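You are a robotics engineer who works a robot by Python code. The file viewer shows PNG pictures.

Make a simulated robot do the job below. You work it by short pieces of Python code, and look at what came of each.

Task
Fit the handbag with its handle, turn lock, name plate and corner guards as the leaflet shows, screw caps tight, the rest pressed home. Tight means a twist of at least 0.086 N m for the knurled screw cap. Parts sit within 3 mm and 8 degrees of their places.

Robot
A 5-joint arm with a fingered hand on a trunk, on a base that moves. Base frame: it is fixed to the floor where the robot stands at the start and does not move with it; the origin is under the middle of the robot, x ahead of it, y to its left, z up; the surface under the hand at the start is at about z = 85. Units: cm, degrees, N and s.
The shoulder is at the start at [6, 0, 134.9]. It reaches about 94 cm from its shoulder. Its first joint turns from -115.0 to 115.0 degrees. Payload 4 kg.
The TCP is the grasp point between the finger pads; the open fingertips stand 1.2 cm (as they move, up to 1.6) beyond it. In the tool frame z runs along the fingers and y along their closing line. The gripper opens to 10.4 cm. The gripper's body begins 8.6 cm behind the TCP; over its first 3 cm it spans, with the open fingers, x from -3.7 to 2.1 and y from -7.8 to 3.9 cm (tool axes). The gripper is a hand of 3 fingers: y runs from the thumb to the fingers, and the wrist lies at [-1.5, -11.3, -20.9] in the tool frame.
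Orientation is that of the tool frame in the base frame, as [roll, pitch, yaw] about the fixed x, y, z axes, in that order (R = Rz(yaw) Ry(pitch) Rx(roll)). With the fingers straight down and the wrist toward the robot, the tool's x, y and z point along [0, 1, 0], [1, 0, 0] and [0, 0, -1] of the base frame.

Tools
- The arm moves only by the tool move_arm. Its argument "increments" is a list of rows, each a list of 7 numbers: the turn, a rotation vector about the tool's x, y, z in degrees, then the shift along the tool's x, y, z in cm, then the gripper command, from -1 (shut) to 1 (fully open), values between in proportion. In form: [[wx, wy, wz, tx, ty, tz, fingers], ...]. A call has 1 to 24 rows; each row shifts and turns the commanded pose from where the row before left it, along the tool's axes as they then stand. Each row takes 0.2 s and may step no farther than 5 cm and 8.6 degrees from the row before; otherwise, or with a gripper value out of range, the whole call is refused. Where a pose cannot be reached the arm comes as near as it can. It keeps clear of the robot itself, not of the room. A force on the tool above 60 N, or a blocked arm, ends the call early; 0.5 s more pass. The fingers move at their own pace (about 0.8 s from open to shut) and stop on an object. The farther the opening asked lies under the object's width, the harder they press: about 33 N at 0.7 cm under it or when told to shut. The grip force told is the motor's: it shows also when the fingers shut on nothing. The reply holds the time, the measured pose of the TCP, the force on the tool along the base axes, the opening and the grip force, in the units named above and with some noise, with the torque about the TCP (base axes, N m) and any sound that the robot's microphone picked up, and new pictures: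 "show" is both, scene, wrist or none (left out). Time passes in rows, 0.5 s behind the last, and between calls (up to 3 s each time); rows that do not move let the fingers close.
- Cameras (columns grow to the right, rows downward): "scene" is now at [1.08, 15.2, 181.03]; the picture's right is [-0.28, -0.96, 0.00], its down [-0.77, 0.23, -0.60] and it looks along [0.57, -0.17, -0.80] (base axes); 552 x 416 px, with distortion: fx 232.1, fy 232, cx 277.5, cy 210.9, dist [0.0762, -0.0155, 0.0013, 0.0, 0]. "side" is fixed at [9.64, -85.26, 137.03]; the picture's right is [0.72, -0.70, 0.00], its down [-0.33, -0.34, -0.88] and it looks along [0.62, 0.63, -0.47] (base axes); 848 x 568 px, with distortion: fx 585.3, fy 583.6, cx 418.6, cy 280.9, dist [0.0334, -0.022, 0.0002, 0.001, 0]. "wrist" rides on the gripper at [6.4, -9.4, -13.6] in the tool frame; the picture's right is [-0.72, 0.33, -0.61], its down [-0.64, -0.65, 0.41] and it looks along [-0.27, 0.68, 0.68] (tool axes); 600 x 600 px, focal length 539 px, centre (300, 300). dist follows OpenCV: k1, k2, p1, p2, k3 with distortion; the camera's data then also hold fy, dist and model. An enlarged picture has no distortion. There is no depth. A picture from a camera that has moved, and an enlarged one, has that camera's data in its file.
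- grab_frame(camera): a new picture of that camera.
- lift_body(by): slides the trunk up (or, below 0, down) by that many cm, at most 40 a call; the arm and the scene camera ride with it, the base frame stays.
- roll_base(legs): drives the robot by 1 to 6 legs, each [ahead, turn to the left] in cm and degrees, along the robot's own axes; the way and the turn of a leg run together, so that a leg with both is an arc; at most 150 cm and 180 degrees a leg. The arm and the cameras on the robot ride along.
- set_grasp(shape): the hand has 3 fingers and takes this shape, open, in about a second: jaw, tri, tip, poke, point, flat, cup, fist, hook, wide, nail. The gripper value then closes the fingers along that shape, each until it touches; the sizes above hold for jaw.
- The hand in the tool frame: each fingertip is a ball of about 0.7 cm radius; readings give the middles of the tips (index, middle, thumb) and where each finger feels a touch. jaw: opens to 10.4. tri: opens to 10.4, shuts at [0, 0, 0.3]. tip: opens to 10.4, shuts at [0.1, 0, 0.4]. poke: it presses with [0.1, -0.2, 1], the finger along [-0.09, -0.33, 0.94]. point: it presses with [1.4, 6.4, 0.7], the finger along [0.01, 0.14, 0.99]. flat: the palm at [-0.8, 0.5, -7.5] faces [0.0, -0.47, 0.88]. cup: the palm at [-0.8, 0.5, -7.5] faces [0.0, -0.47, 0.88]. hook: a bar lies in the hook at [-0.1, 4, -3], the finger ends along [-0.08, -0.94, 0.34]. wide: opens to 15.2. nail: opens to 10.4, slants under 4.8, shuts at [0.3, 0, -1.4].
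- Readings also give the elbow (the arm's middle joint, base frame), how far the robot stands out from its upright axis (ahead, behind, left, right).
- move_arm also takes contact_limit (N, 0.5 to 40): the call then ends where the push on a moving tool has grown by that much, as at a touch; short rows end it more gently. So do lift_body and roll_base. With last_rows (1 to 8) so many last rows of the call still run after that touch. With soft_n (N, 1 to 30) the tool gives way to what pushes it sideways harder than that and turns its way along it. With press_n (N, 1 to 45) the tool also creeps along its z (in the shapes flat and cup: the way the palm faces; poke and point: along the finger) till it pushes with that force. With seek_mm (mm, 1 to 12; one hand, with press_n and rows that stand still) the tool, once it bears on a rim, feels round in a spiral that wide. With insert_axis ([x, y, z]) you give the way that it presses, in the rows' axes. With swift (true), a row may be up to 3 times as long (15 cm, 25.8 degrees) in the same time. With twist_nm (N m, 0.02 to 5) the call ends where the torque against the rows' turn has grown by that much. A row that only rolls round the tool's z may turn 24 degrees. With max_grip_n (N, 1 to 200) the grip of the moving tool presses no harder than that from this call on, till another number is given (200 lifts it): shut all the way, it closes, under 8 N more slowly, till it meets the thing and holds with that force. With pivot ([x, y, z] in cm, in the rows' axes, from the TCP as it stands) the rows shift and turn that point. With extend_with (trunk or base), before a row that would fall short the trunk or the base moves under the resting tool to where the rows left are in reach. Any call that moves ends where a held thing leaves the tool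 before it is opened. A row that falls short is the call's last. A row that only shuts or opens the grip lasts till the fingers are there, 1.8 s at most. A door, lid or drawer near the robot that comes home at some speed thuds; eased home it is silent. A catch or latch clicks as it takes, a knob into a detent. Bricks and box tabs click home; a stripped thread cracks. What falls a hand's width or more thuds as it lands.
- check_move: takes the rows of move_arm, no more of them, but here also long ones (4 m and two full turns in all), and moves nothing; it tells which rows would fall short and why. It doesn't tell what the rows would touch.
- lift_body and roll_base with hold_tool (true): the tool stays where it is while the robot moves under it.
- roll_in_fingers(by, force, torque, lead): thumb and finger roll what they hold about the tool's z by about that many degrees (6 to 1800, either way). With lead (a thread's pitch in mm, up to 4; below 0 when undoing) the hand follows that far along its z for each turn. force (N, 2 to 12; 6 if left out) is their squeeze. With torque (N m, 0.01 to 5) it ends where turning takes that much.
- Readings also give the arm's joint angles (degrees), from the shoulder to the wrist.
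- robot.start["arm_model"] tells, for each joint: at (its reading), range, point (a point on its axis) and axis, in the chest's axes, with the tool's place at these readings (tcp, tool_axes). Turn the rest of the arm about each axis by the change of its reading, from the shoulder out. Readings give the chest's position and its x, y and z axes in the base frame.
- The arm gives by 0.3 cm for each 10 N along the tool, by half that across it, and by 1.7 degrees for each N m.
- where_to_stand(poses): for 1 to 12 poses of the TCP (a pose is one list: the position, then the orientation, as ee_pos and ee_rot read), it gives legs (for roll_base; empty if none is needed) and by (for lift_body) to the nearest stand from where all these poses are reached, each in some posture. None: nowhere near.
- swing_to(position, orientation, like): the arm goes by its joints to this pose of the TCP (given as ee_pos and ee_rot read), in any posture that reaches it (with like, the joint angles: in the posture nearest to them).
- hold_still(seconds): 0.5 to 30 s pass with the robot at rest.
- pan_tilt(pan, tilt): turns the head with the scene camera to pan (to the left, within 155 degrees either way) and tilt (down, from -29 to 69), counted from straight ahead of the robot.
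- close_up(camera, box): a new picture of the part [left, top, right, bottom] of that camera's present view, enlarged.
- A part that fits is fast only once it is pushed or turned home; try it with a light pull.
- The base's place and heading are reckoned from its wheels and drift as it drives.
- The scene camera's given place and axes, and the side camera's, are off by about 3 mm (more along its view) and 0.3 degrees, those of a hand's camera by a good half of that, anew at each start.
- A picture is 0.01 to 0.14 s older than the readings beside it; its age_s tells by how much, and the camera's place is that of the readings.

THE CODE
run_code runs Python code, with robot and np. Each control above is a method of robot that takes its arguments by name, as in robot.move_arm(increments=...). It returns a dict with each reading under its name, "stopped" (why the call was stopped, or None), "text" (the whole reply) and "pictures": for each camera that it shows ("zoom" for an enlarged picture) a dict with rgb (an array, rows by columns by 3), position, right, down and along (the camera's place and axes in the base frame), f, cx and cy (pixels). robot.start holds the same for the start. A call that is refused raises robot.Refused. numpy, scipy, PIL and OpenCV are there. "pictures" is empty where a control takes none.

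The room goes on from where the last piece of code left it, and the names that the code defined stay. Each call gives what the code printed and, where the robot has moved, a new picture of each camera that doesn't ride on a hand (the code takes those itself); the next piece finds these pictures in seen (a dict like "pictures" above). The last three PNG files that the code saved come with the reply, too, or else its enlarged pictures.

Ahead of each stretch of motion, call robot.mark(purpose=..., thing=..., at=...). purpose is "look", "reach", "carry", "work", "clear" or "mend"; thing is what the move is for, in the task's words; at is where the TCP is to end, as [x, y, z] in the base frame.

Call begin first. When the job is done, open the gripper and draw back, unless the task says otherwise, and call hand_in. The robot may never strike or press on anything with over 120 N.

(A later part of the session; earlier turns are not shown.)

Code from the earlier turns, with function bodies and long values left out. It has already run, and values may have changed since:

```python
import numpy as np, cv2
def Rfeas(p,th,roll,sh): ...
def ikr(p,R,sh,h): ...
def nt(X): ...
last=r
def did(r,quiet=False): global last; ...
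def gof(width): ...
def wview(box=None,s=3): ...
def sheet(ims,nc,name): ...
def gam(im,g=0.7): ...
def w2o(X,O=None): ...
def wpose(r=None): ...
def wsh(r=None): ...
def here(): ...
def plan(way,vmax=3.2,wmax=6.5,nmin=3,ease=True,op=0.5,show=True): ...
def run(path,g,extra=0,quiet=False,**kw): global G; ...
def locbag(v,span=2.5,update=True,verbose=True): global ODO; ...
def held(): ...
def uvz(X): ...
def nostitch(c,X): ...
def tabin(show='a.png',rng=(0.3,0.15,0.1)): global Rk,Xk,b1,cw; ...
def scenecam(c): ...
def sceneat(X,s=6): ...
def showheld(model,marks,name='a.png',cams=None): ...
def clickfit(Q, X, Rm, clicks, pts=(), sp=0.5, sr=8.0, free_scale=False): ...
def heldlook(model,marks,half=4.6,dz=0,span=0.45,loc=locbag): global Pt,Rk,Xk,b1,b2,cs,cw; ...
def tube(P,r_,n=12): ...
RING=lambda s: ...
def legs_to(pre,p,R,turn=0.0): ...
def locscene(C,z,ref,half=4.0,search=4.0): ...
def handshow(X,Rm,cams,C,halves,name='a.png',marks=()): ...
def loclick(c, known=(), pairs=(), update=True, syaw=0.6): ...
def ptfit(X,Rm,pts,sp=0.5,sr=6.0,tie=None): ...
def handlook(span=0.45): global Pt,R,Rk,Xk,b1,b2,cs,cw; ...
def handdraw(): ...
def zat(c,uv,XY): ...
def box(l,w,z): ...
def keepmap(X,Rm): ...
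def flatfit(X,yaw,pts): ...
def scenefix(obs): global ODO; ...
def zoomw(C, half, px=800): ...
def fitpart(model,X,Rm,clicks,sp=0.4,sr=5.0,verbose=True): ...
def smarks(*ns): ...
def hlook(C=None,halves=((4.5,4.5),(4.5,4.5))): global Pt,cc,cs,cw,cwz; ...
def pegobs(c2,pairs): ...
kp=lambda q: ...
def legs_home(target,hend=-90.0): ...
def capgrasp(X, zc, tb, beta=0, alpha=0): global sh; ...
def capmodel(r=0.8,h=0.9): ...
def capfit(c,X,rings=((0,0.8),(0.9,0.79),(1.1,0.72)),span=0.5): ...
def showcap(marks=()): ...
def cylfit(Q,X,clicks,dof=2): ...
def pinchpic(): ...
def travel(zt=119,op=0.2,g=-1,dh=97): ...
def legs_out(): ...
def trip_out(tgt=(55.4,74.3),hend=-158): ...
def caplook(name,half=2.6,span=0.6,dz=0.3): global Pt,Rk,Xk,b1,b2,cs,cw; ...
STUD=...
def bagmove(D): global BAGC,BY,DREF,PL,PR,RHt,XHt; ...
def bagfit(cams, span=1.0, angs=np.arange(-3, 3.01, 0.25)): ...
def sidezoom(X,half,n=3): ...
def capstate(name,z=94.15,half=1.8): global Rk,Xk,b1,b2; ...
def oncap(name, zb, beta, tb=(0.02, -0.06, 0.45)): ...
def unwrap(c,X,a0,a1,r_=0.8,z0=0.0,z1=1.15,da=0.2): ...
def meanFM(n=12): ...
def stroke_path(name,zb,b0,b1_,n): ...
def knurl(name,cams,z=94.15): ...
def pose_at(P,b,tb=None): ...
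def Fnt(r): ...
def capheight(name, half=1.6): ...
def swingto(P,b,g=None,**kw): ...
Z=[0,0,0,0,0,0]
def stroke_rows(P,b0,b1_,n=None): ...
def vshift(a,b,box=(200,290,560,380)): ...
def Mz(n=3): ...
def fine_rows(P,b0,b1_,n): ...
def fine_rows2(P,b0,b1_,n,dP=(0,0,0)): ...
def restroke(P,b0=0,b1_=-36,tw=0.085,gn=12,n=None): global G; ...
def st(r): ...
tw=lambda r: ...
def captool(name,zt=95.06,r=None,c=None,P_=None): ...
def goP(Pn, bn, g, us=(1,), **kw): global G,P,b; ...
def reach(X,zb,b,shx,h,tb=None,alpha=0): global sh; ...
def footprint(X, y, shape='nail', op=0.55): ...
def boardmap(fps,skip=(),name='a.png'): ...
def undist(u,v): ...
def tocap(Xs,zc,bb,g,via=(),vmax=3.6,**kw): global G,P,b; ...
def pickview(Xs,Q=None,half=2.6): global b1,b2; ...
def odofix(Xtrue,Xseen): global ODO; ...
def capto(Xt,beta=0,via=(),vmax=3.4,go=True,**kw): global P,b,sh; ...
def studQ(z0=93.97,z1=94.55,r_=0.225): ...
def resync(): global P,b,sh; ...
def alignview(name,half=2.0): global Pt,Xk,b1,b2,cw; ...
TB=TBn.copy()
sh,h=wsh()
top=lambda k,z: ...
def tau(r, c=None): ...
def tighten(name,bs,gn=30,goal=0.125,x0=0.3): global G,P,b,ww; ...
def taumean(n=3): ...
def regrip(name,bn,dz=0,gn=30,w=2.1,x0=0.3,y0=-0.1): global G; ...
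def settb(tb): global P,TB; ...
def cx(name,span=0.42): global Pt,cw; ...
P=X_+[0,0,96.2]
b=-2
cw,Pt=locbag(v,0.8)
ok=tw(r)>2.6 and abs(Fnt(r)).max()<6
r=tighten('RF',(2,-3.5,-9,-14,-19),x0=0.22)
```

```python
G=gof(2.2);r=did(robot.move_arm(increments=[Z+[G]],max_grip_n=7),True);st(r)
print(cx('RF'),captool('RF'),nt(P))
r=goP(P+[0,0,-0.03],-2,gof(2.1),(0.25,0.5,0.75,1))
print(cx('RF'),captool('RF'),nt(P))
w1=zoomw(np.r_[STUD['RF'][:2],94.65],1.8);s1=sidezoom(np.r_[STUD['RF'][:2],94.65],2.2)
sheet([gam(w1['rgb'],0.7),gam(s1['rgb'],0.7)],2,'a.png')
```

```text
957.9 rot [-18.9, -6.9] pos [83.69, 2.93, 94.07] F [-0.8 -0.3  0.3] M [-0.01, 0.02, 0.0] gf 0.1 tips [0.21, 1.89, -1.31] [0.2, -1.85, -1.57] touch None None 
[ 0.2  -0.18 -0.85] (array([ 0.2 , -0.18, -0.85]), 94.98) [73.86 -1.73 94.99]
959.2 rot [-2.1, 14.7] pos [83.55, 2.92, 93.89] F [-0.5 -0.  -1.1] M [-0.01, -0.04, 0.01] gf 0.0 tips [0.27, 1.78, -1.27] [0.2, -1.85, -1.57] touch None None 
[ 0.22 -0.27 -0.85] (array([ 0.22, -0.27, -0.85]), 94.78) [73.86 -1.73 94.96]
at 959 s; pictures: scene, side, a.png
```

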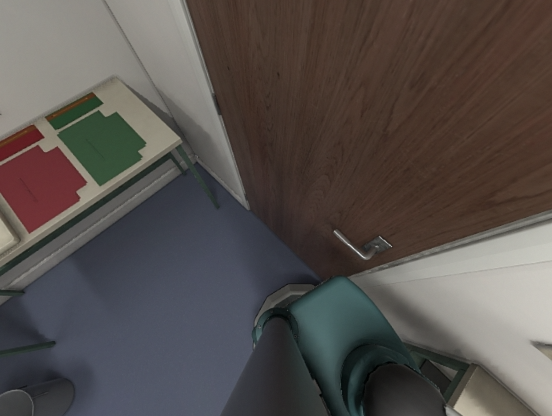

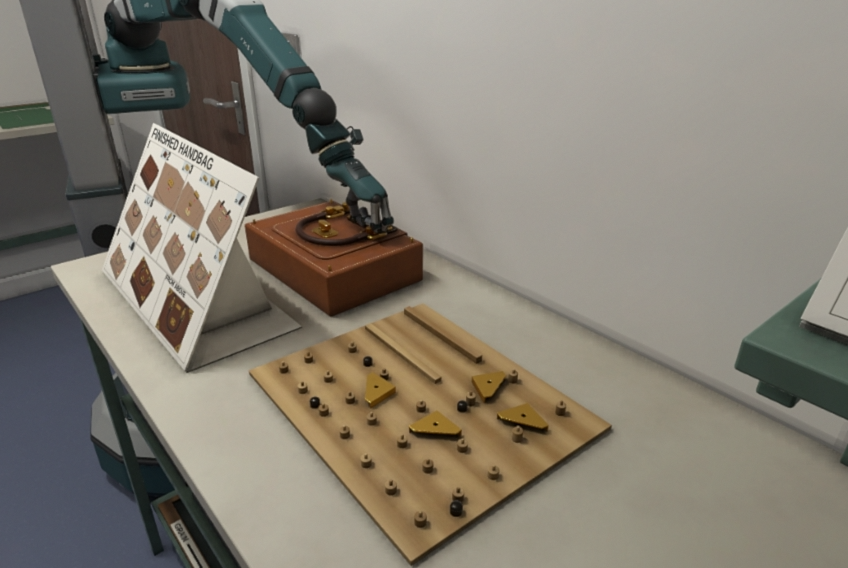

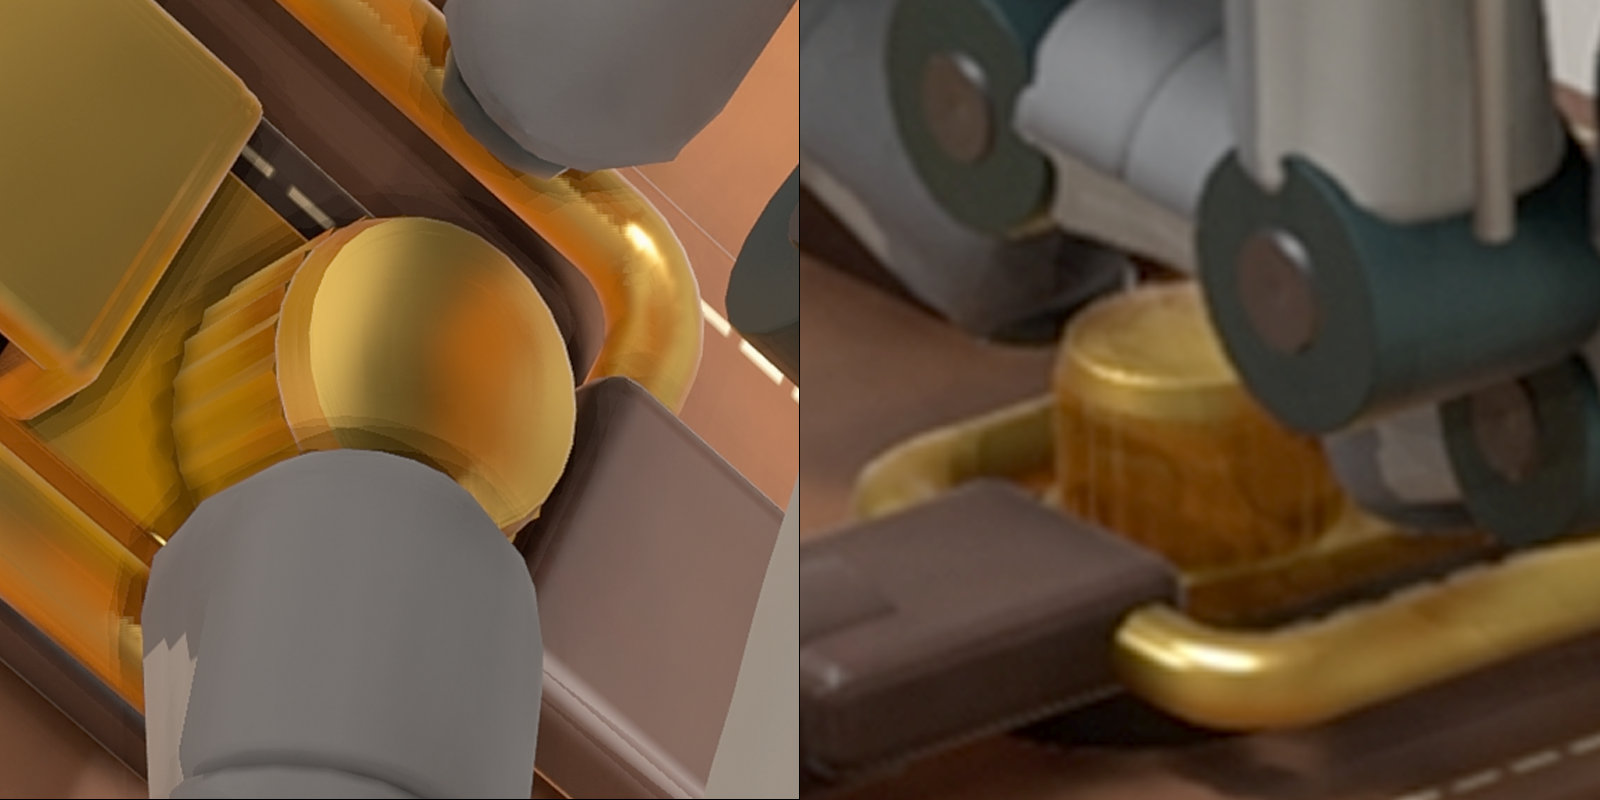

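```python
R=wpose()[1]
r=goP(P+R@[0,-0.13,0]*[1,1,0],-2,G)
print(cx('RF'),captool('RF'))
robot.mark(purpose='work',thing='knurled screw cap (right front): screw down',at=last['ee_pos'])
r=did(robot.roll_in_fingers(by=200,force=6),True);print(r['text'][:900]);st(r)
print(cx('RF'),captool('RF'))
w2=zoomw(np.r_[STUD['RF'][:2],94.65],1.8);s2=sidezoom(np.r_[STUD['RF'][:2],94.65],2.2)
sheet([gam(w2['rgb'],0.7),gam(s2['rgb'],0.7)],2,'a.png')
```

```text
959.9 rot [-2.1, 14.7] pos [83.57, 3.04, 93.96] F [-0.1  0.2  0.1] M [0.01, 0.04, -0.03] gf 0.1 tips [0.27, 1.78, -1.27] [0.2, -1.85, -1.57] touch None None 
[ 0.16 -0.09 -0.85] (array([ 0.16, -0.09, -0.85]), 94.84)
time_s: 967.1
ee_pos: [83.6, 3.03, 93.99]
ee_rot: [-179.5, -2.2, 14.6]
force: [-0.6, -0.1, -0.2]
mean force: [0.29, -1.53, 0.92]
moment: [0.01, 0.01, 0.04]
gripper_width: 1.78
grasp_force: 0.0
shape: nail
fingertips: [[0.21, 1.62, -1.31], [-0.85, -0.49, -5.09], [0.35, -1.7, -1.48]]
joint angles: [66.8, 71.8, 0.0, 54.5, 0.0, 17.1, 3.6]
elbow: [69.03, 42.8, 132.78]
trunk travel left (down, up): [-77.3, 21.7]
robot x, y, heading: [53.65, 74.97, -5.6]
stands out: [40.8, 28.6, 32.6, 74.4]
chest position: [53.25, 75.1, 126.0]
chest axes: [[0.9951, -0.0992, 0.0003], [0.0992, 0.9951, 0.0002], [-0.0003, -0.0002, 1.0]]
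head pan, tilt: [60.0, 68.8]
stops so far: 3
fingers rolled: 70.0
strokes: 2
stopped: it turns too hard, or the strokes slip, at about 0.12 N m
967.1 rot [-2.2, 14.6] pos [83.6, 3.03, 93.99] F [ 0.  -1.6  0.9] M [0.01, 0.01, 0.04] gf 0.0 tips [0.21, 1.62, -1.31] [0.35, -1.7, -1.48] touch None it turns too hard, or the strokes slip, at about 0.12 N m 
[ 0.2  -0.08 -0.85] (array([ 0.2 , -0.08, -0.85]), 94.92)
at 967 s; pictures: scene, side, a.png
```

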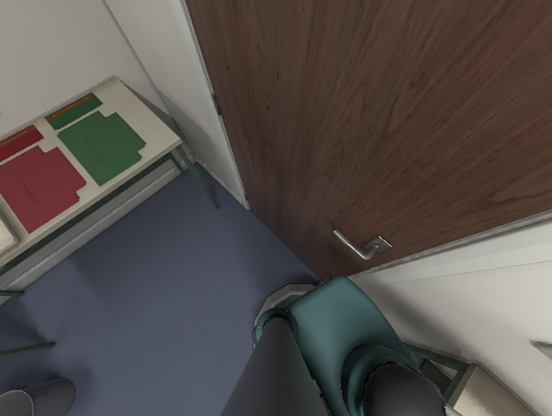

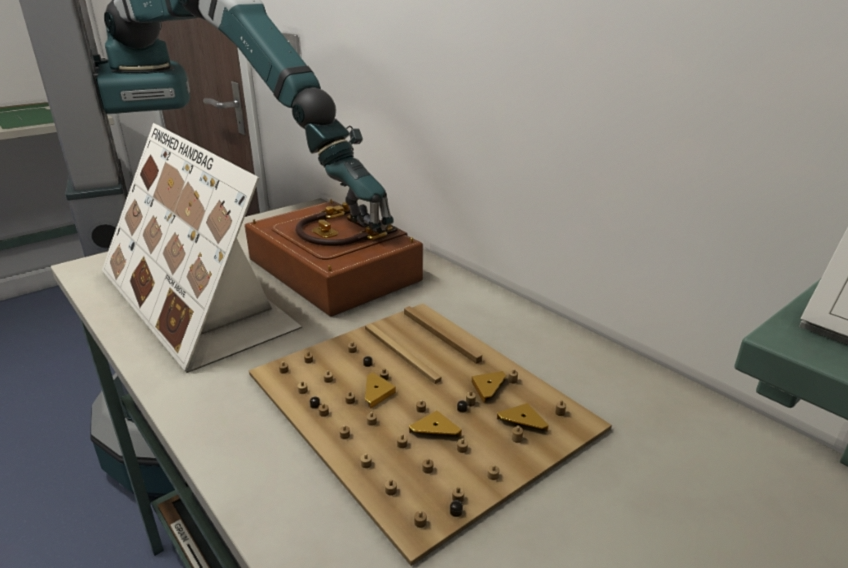

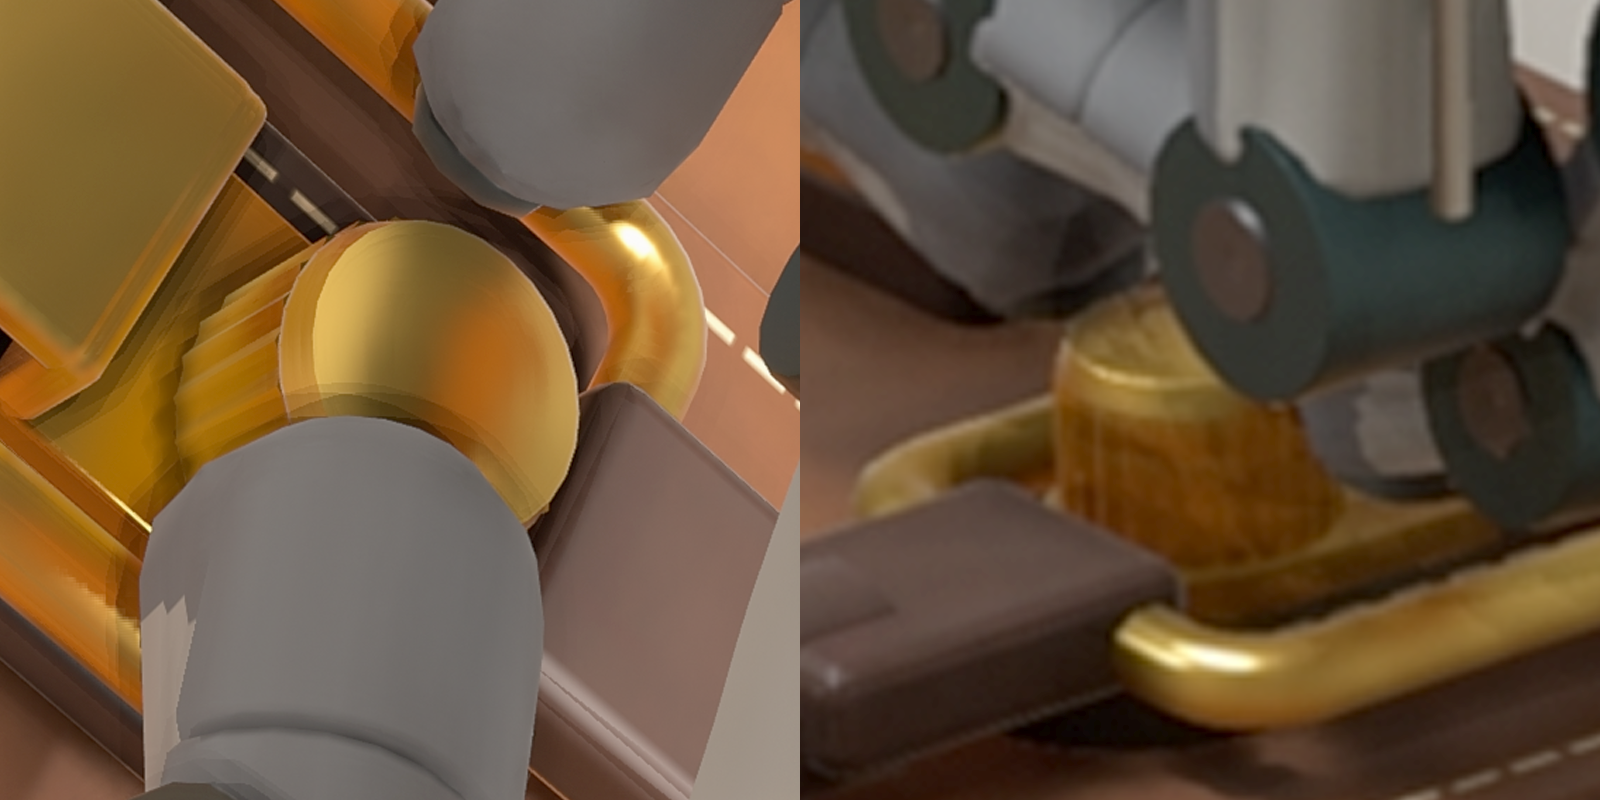

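```python
robot.mark(purpose='work',thing='knurled screw cap (right front): tighten',at=w2o(pose_at(P,8)[0]).tolist())
r=goP(P+[0,0,-0.05],8,gof(2.1),(0.33,0.67,1),max_grip_n=7)
c=cx('RF');print(captool('RF'))
if abs(c[0]-0.22)<0.17 and abs(c[1]+0.1)<0.2:
    r=did(robot.move_arm(increments=[Z+[-1]],max_grip_n=7),True);G=-1;st(r)
    ok=tw(r)>2.4 and abs(Fnt(r)).max()<6
    print('tw',tw(r),ok)
    if ok:
        r=did(robot.move_arm(increments=[Z+[-1]],max_grip_n=30),True);st(r);print(tw(r),tau(r))
        if tw(r)>2.35 and abs(Fnt(r)).max()<7:
            r=tighten('RF',(2,-3,-7,-11,-15,-19),x0=0.22);taumean(2)
sheet([gam(zoomw(np.r_[STUD['RF'][:2],94.65],1.8)['rgb'],0.7),gam(sidezoom(np.r_[STUD['RF'][:2],94.65],2.2)['rgb'],0.7)],2,'a.png')
```

```text
968.1 rot [7.8, 28.6] pos [83.47, 2.99, 94.0] F [ 0.   0.1 -0.1] M [0.0, 0.01, -0.01] gf 0.1 tips [0.25, 1.78, -1.31] [0.24, -1.79, -1.45] touch None None 
(array([ 0.09, -0.23, -0.85]), 94.85)
969.4 rot [7.9, 28.6] pos [83.47, 2.95, 94.02] F [ 0.6 -0.6  0.3] M [0.0, 0.0, -0.01] gf 4.0 tips [0.31, 1.15, -1.22] [0.31, -1.41, -1.49] touch [[0.24, 0.65, -0.8], None, [0.05, -0.95, -0.9]] None 
tw 2.5599999999999996 True
970.1 rot [7.9, 28.6] pos [83.44, 2.94, 94.04] F [ 2.1 -0.4  0.9] M [-0.02, 0.03, -0.01] gf 14.4 tips [0.51, 1.13, -1.29] [0.31, -1.41, -1.49] touch [[0.32, 0.68, -0.81], None, [0.0, -0.9, -0.77]] None 
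2.54 -0.0015685986085023935
971.5 rot [2.4, 20.8] pos [83.56, 2.96, 94.15] F [ 2.4 -0.   0.8] M [-0.04, 0.01, 0.07] gf 25.9 tips [0.27, 1.13, -1.26] [0.18, -1.42, -1.51] touch [[-0.08, 0.63, -0.7], None, [-0.21, -0.88, -0.74]] stopped in row 3: the torque grew by the amount asked; the commanded pose is now the measured one 
   cap x 0.074 tau 0.074
tau [0.07 0.04 0.08] mean 0.066
at 973 s; pictures: scene, side, b.png, a.png
```

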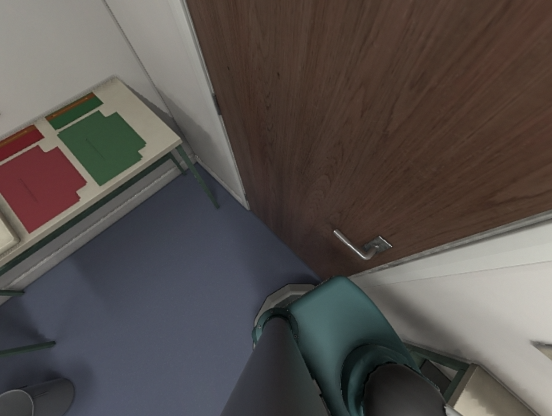

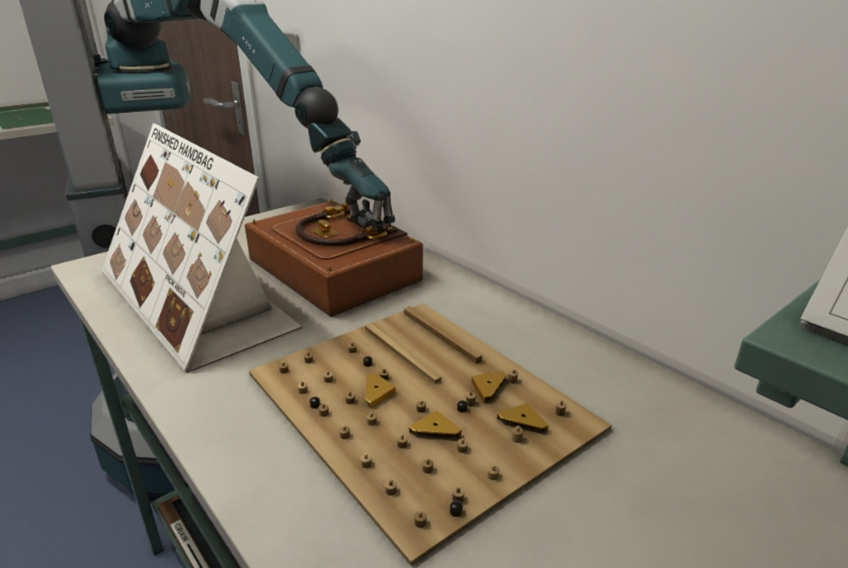

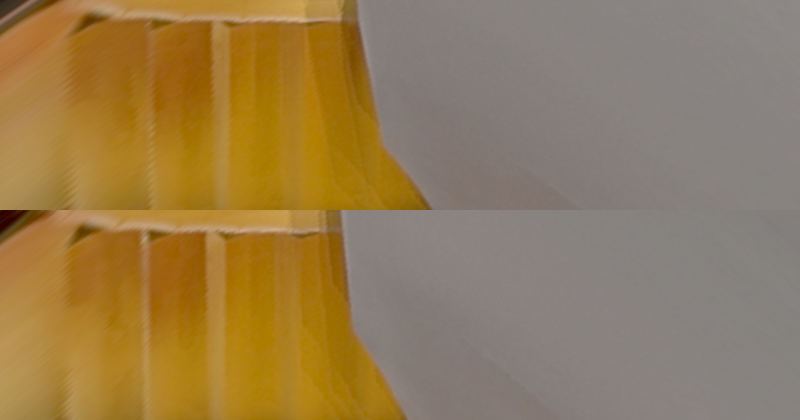

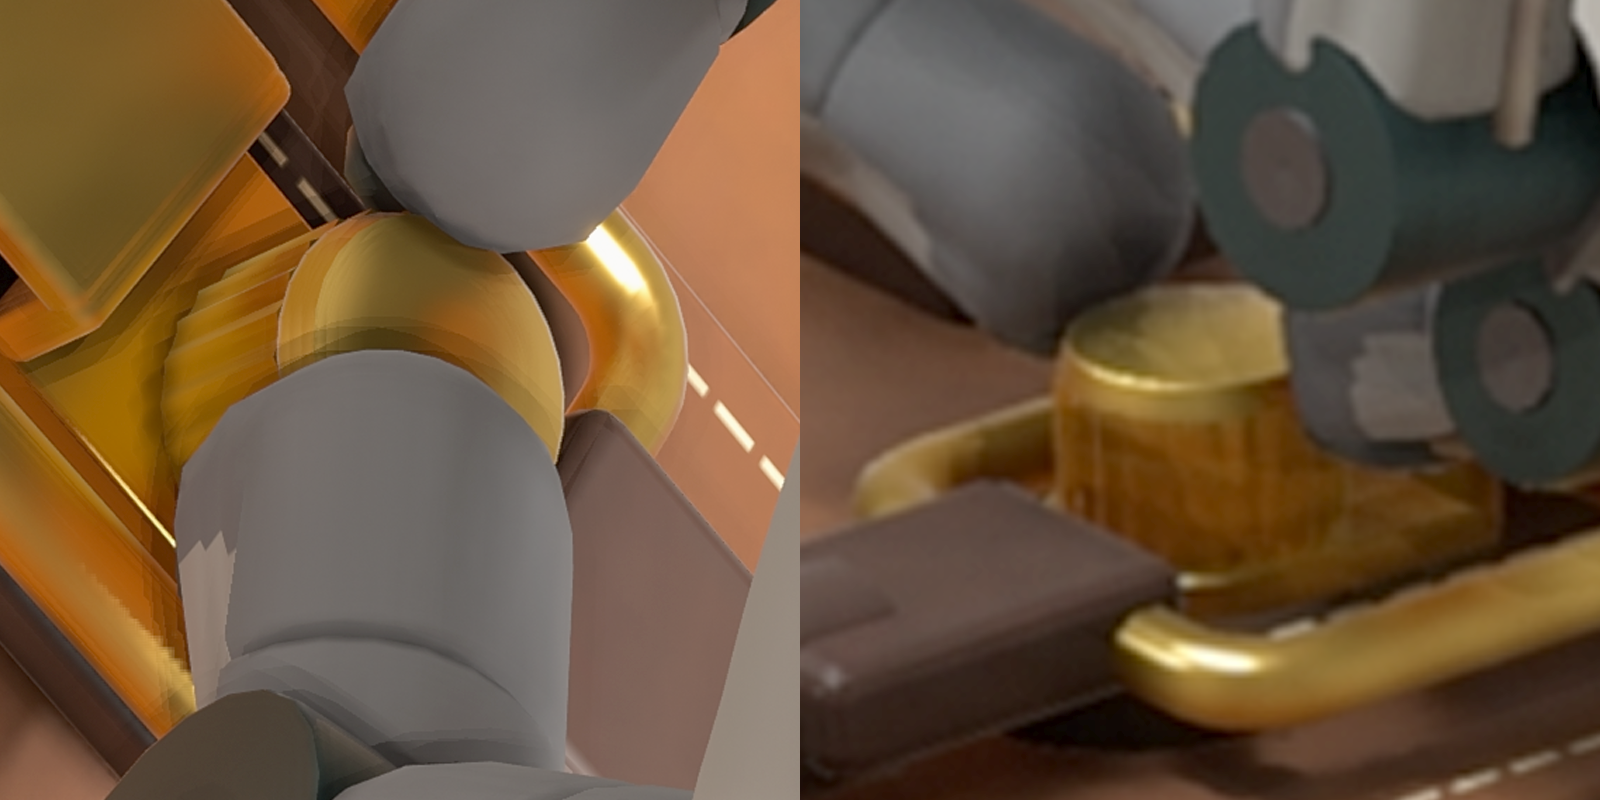

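```python
print(b,nt(P),captool('RF'))
P=P+[0,0,-0.06]
r=tighten('RF',(-1.5,-5,-8.5,-12,-15.5,-19),x0=0.15);taumean(2)
print(captool('RF'))
sheet([gam(zoomw(np.r_[STUD['RF'][:2],94.65],1.8)['rgb'],0.7),gam(sidezoom(np.r_[STUD['RF'][:2],94.65],2.2)['rgb'],0.7)],2,'a.png')
```

```text
2.3621727677041875 [74.01 -1.78 94.94] (array([ 0.01, -0.16, -0.85]), 94.95)
973.5 rot [-1.5, 15.7] pos [83.73, 3.04, 94.11] F [ 1.9 -1.6  1.7] M [-0.04, 0.02, 0.12] gf 30.0 tips [0.29, 1.01, -1.23] [0.08, -1.47, -1.53] touch [[-0.08, 0.68, -0.7], None, [-0.22, -0.76, -0.79]] None 
   cap x 0.074 tau 0.125
974.4 rot [-4.8, 10.8] pos [83.86, 3.06, 94.05] F [2.8 0.1 1.1] M [0.0, 0.07, 0.13] gf 29.9 tips [0.29, 1.01, -1.23] [-0.04, -1.5, -1.56] touch [[-0.02, 0.63, -0.7], None, [-0.21, -0.89, -0.76]] None 
   cap x -0.038 tau 0.133
tau [0.13 0.14 0.17] mean 0.151
(array([-0.02, -0.21, -0.85]), 94.92)
at 975 s; pictures: scene, side, b.png, a.png
```

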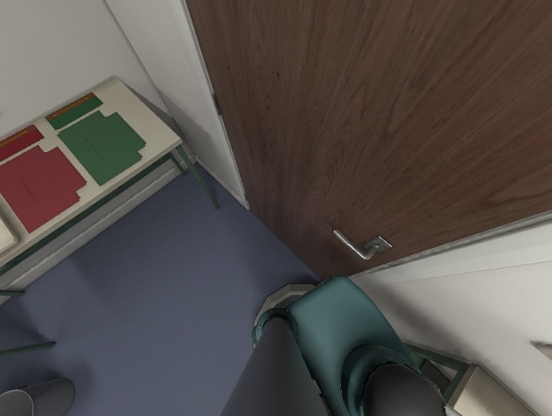

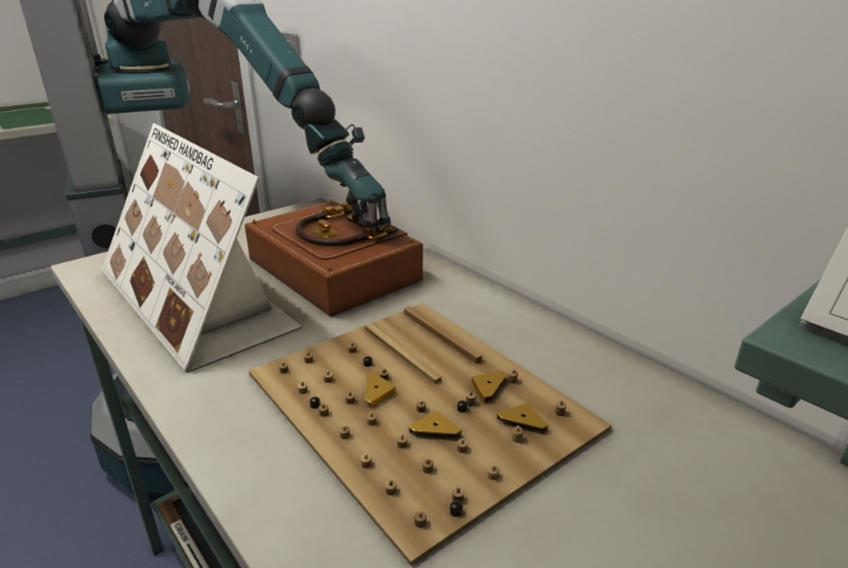

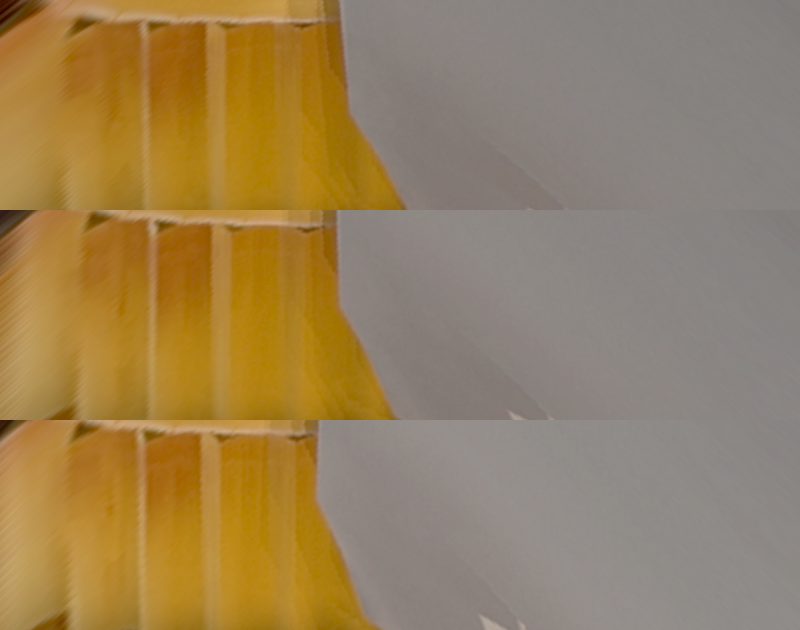

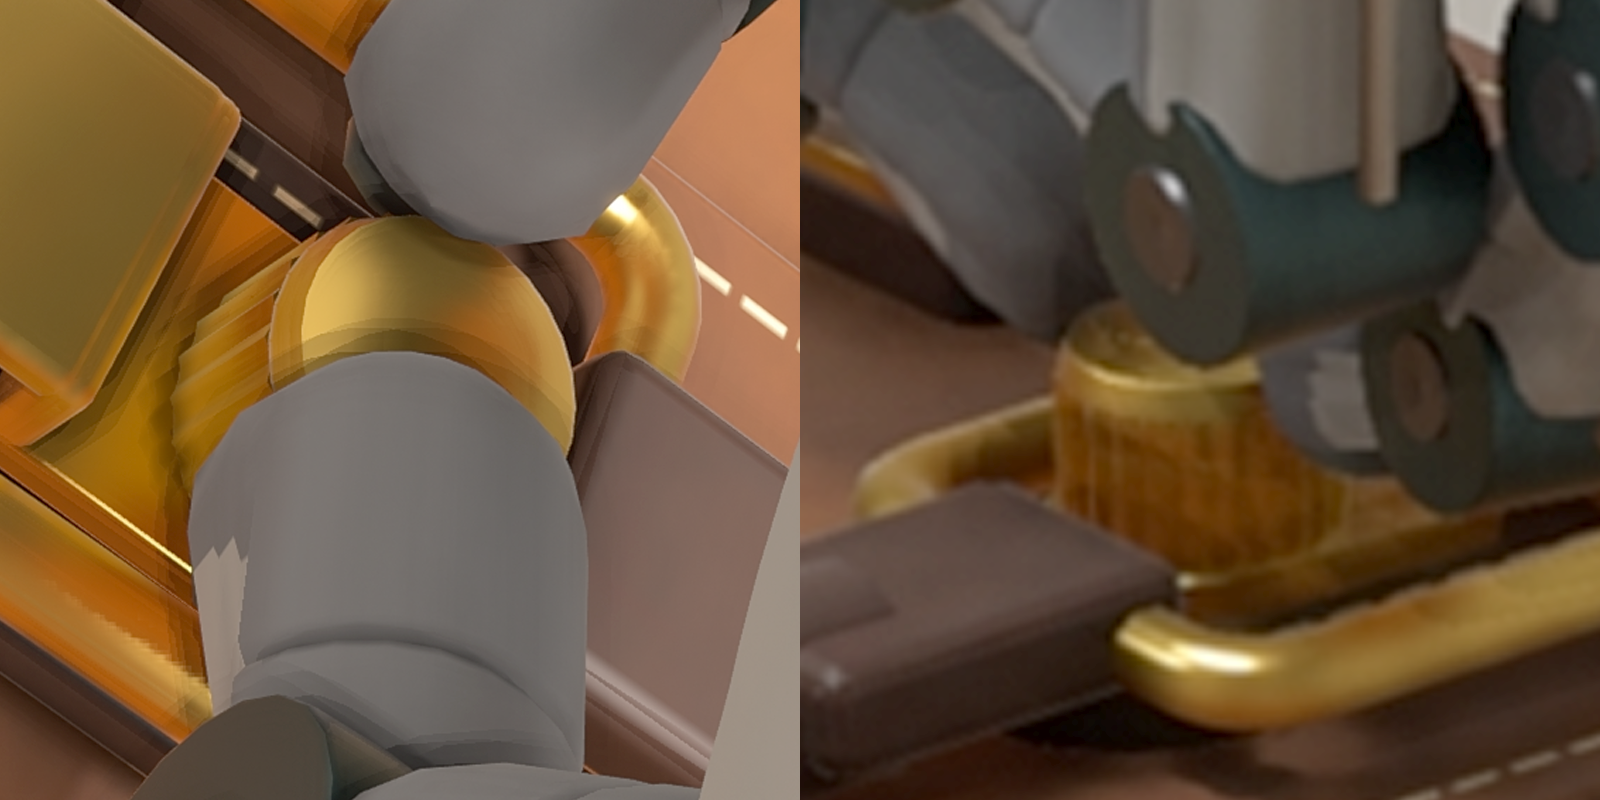

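```python
robot.mark(purpose='clear',thing='knurled screw cap (right front)',at=w2o(wpose()[0]+[0,0,1.8]).tolist())
G=gof(2.4);r=did(robot.move_arm(increments=[Z+[G]],max_grip_n=7),True);st(r)
resync();c=cx('RF');off=(Pt-wpose()[0]);print('vision - odo',nt(off))
Xs=np.r_[STUD['RB'][:2],0]-off*[1,1,0]
p,th,ro,y=capgrasp(Xs,96.2,TB,-2);print('closing',y,ikr(p,Rfeas(p,th,ro,sh),*wsh()))
p0,th0,ro0=here()
robot.mark(purpose='reach',thing='knurled screw cap (right rear)',at=w2o(p).tolist())
path=plan([(p0+[0,0,1.7],th0,ro0),(p0*0.5+p*0.5+[0,0,1.3],th,ro),(p,th,ro)],vmax=2.0,op=0.3)
r=run(path,gof(2.3),contact_limit=4);P=Xs+[0,0,96.2];b=-2;G=gof(2.3);st(r)
v=wview();cw,Pt=locbag(v,0.6);print(captool('RB',95.26))
capstate('RB',94.16)
```

```text
976.7 rot [-5.0, 10.6] pos [83.63, 2.92, 94.15] F [ 0.8 -0.5  0.6] M [0.0, -0.01, 0.0] gf 0.1 tips [0.22, 2.02, -1.27] [0.21, -1.92, -1.53] touch None None 
vision - odo [-0.    0.   -0.02]
closing -81.94634453777054 {'q': array([64.  , 71.65, 52.13, 19.21,  3.32]), 'off': np.float64(0.00044734900151860576), 'D': np.float64(65.62174535907246), 'elbow': array([ 70.61,  35.01, 132.97]), 'wrist': array([ 74.23,   3.75, 116.2 ]), 'az': np.float64(-83.3940732863848), 'th': np.float64(37.04619194542453)}
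rows 4 clear {'fore': 16.3, 'upper': 22.6, 'hand': 17.2, 'cam': 24.7, 'tip': 27.7, 'fing': 23.2} qmin [64. 70. 52. 17.  3. 65.] qmax [67.1 71.7 55.9 19.2  8.4 65.6]
t 979.4 pos [87.37, 3.62, 95.16] rot [180.0, -2.0, 17.6] F [0.0, -0.2, -0.3] M [-0.01, 0.0, 0.02] w 2.3 gf 0.1 stop None
  q [64.1, 72.0, 0.0, 52.1, 0.0, 18.9, 3.3] base [53.66, 74.97, -5.5] chest [53.33, 75.16, 125.97] -5.65 tips [[0.19, 1.87, -1.29], [-0.86, -0.43, -4.74], [0.15, -1.83, -1.51]] {"joints allow a turn about the tool's z of": [0.0, 0.0], 'stops so far': 3}
  nt [77.47 -1.86 95.21] err [-0.09  0.   -0.13] rot err [ 0.02  0.01 -0.08]
979.4 rot [-2.0, 17.6] pos [87.37, 3.62, 95.16] F [-0.  -0.2 -0.3] M [-0.01, 0.0, 0.02] gf 0.1 tips [0.19, 1.87, -1.29] [0.15, -1.83, -1.51] touch None None 
locbag n 63 of 105 rms 0.015 shift [-0.02 -0.09  0.  ] rot [ 0.05 -0.02  0.02]
(array([ 0.35, -0.18, -0.85]), 96.08)
at 979 s; pictures: scene, side, a.png
```

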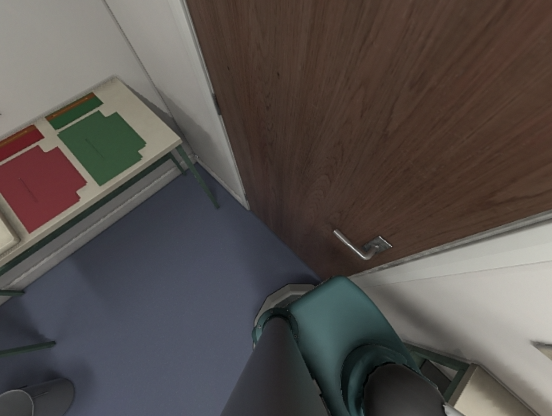

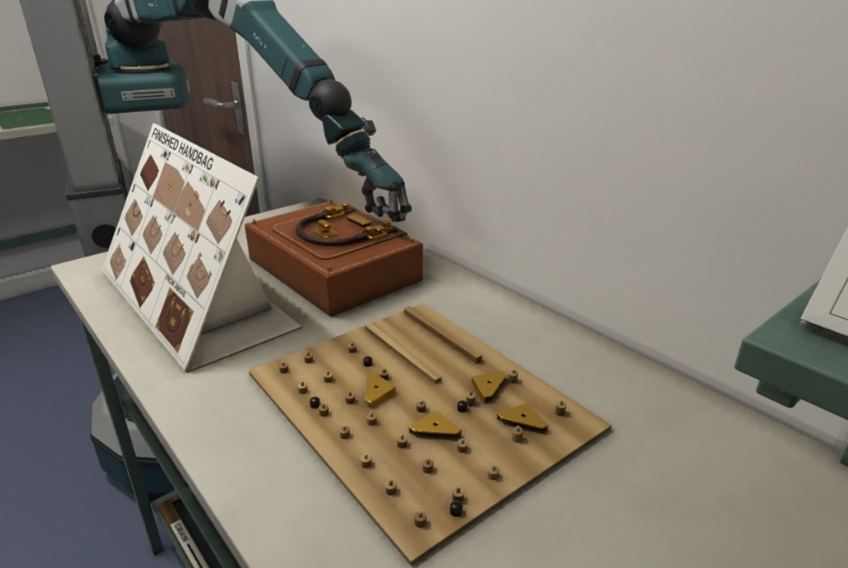

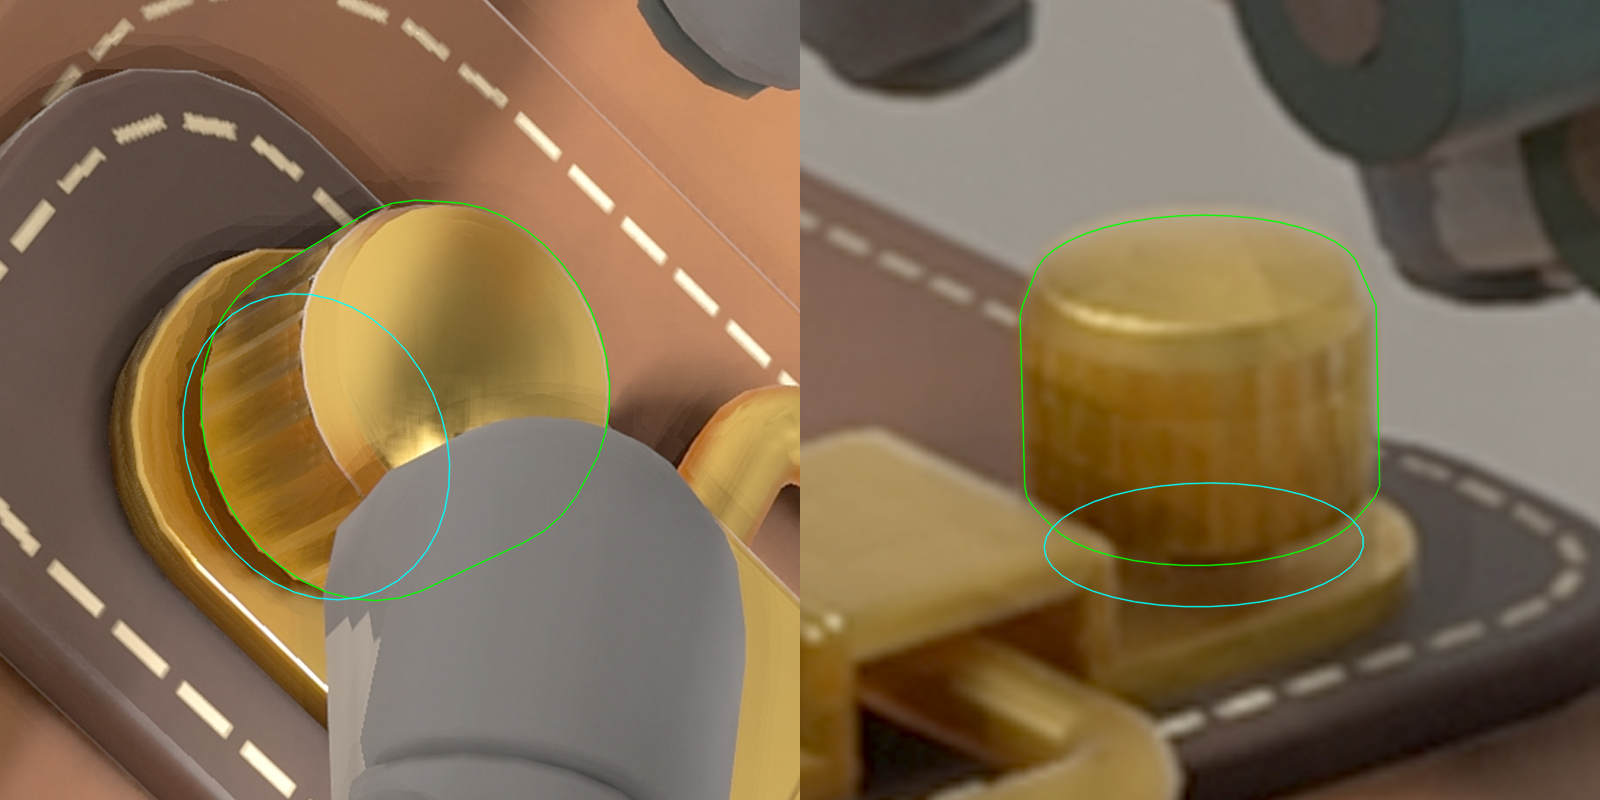

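```python
R=wpose()[1]
r=goP(P+R@[0.10,-0.08,0]*[1,1,0]+[0,0,-1.32],-2,gof(2.1),(0.35,0.7,1),contact_limit=3)
cx('RB');print(captool('RB',95.26),nt(P))
w1=zoomw(np.r_[STUD['RB'][:2],94.65],1.8);s1=sidezoom(np.r_[STUD['RB'][:2],94.65],2.2)
sheet([gam(w1['rgb'],0.7),gam(s1['rgb'],0.7)],2,'a.png')
```

```text
980.4 rot [-2.2, 17.7] pos [87.57, 3.58, 94.01] F [-0.3  0.5 -0.4] M [-0.02, 0.02, 0.0] gf 0.1 tips [0.25, 1.83, -1.29] [0.15, -1.83, -1.51] touch None None 
(array([ 0.24, -0.25, -0.85]), 94.81) [77.83 -1.64 94.88]
at 980 s; pictures: scene, side, a.png
```

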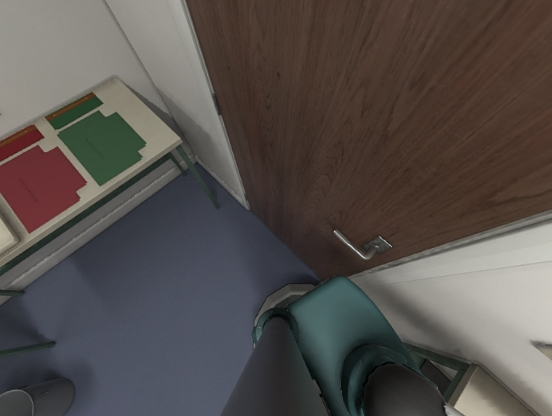

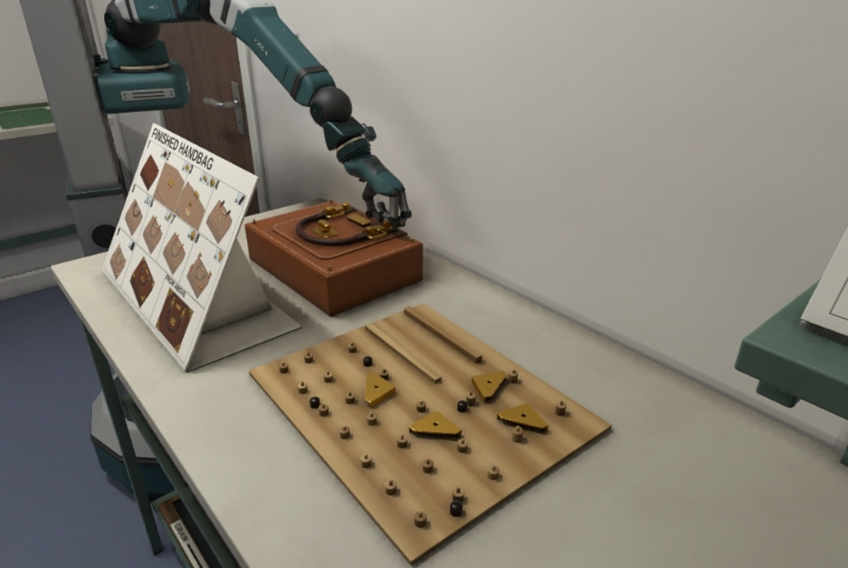

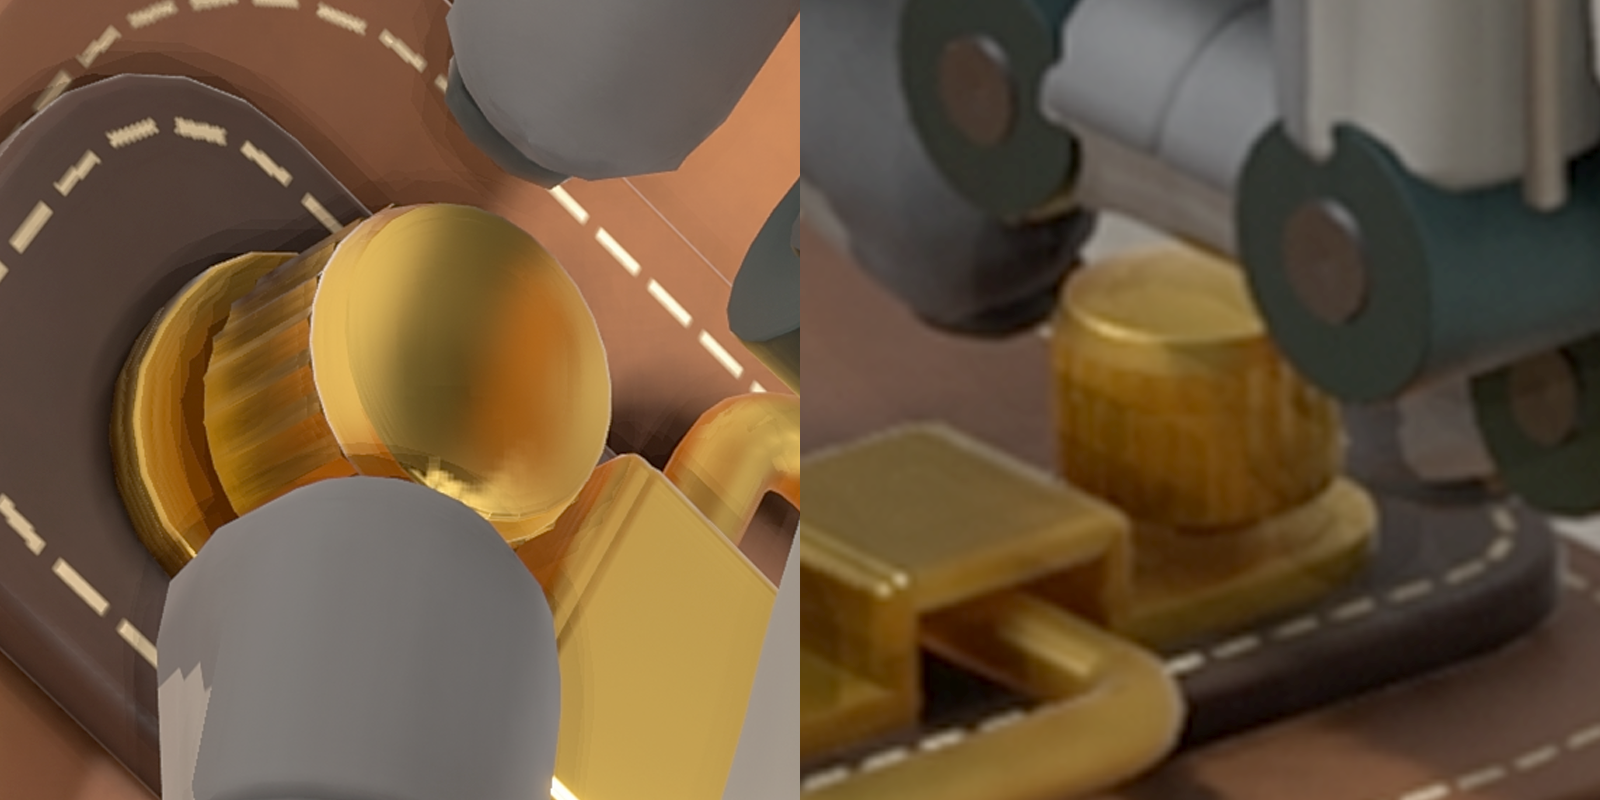

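```python
R=wpose()[1]
r=goP(P+R@[0,-0.11,0]*[1,1,0],-2,G)
cx('RB');c,zz=captool('RB',95.26);print(c,zz)
robot.mark(purpose='work',thing='knurled screw cap (right rear): screw down',at=last['ee_pos'])
r=did(robot.roll_in_fingers(by=470,force=6),True);print(r['fingers rolled'],r['strokes']);st(r)
cx('RB');print(captool('RB',95.14))
w2=zoomw(np.r_[STUD['RB'][:2],94.65],1.8);s2=sidezoom(np.r_[STUD['RB'][:2],94.65],2.2)
sheet([gam(w2['rgb'],0.7),gam(s2['rgb'],0.7)],2,'a.png')
```

```text
980.9 rot [-2.2, 17.7] pos [87.44, 3.86, 94.02] F [-0.1 -0.2  1.3] M [0.02, -0.01, -0.01] gf 0.3 tips [0.25, 1.83, -1.29] [0.15, -1.83, -1.51] touch None None 
[ 0.15  0.02 -0.85] 94.86
463.0 12
1007.5 rot [-2.2, 17.7] pos [87.44, 3.88, 93.97] F [ 0.4 -1.6  0.3] M [0.02, -0.02, -0.02] gf 0.0 tips [0.44, 1.69, -1.46] [0.02, -1.59, -1.62] touch None None 
(array([ 0.16,  0.04, -0.85]), 94.81)
at 1007 s; pictures: scene, side, a.png
```

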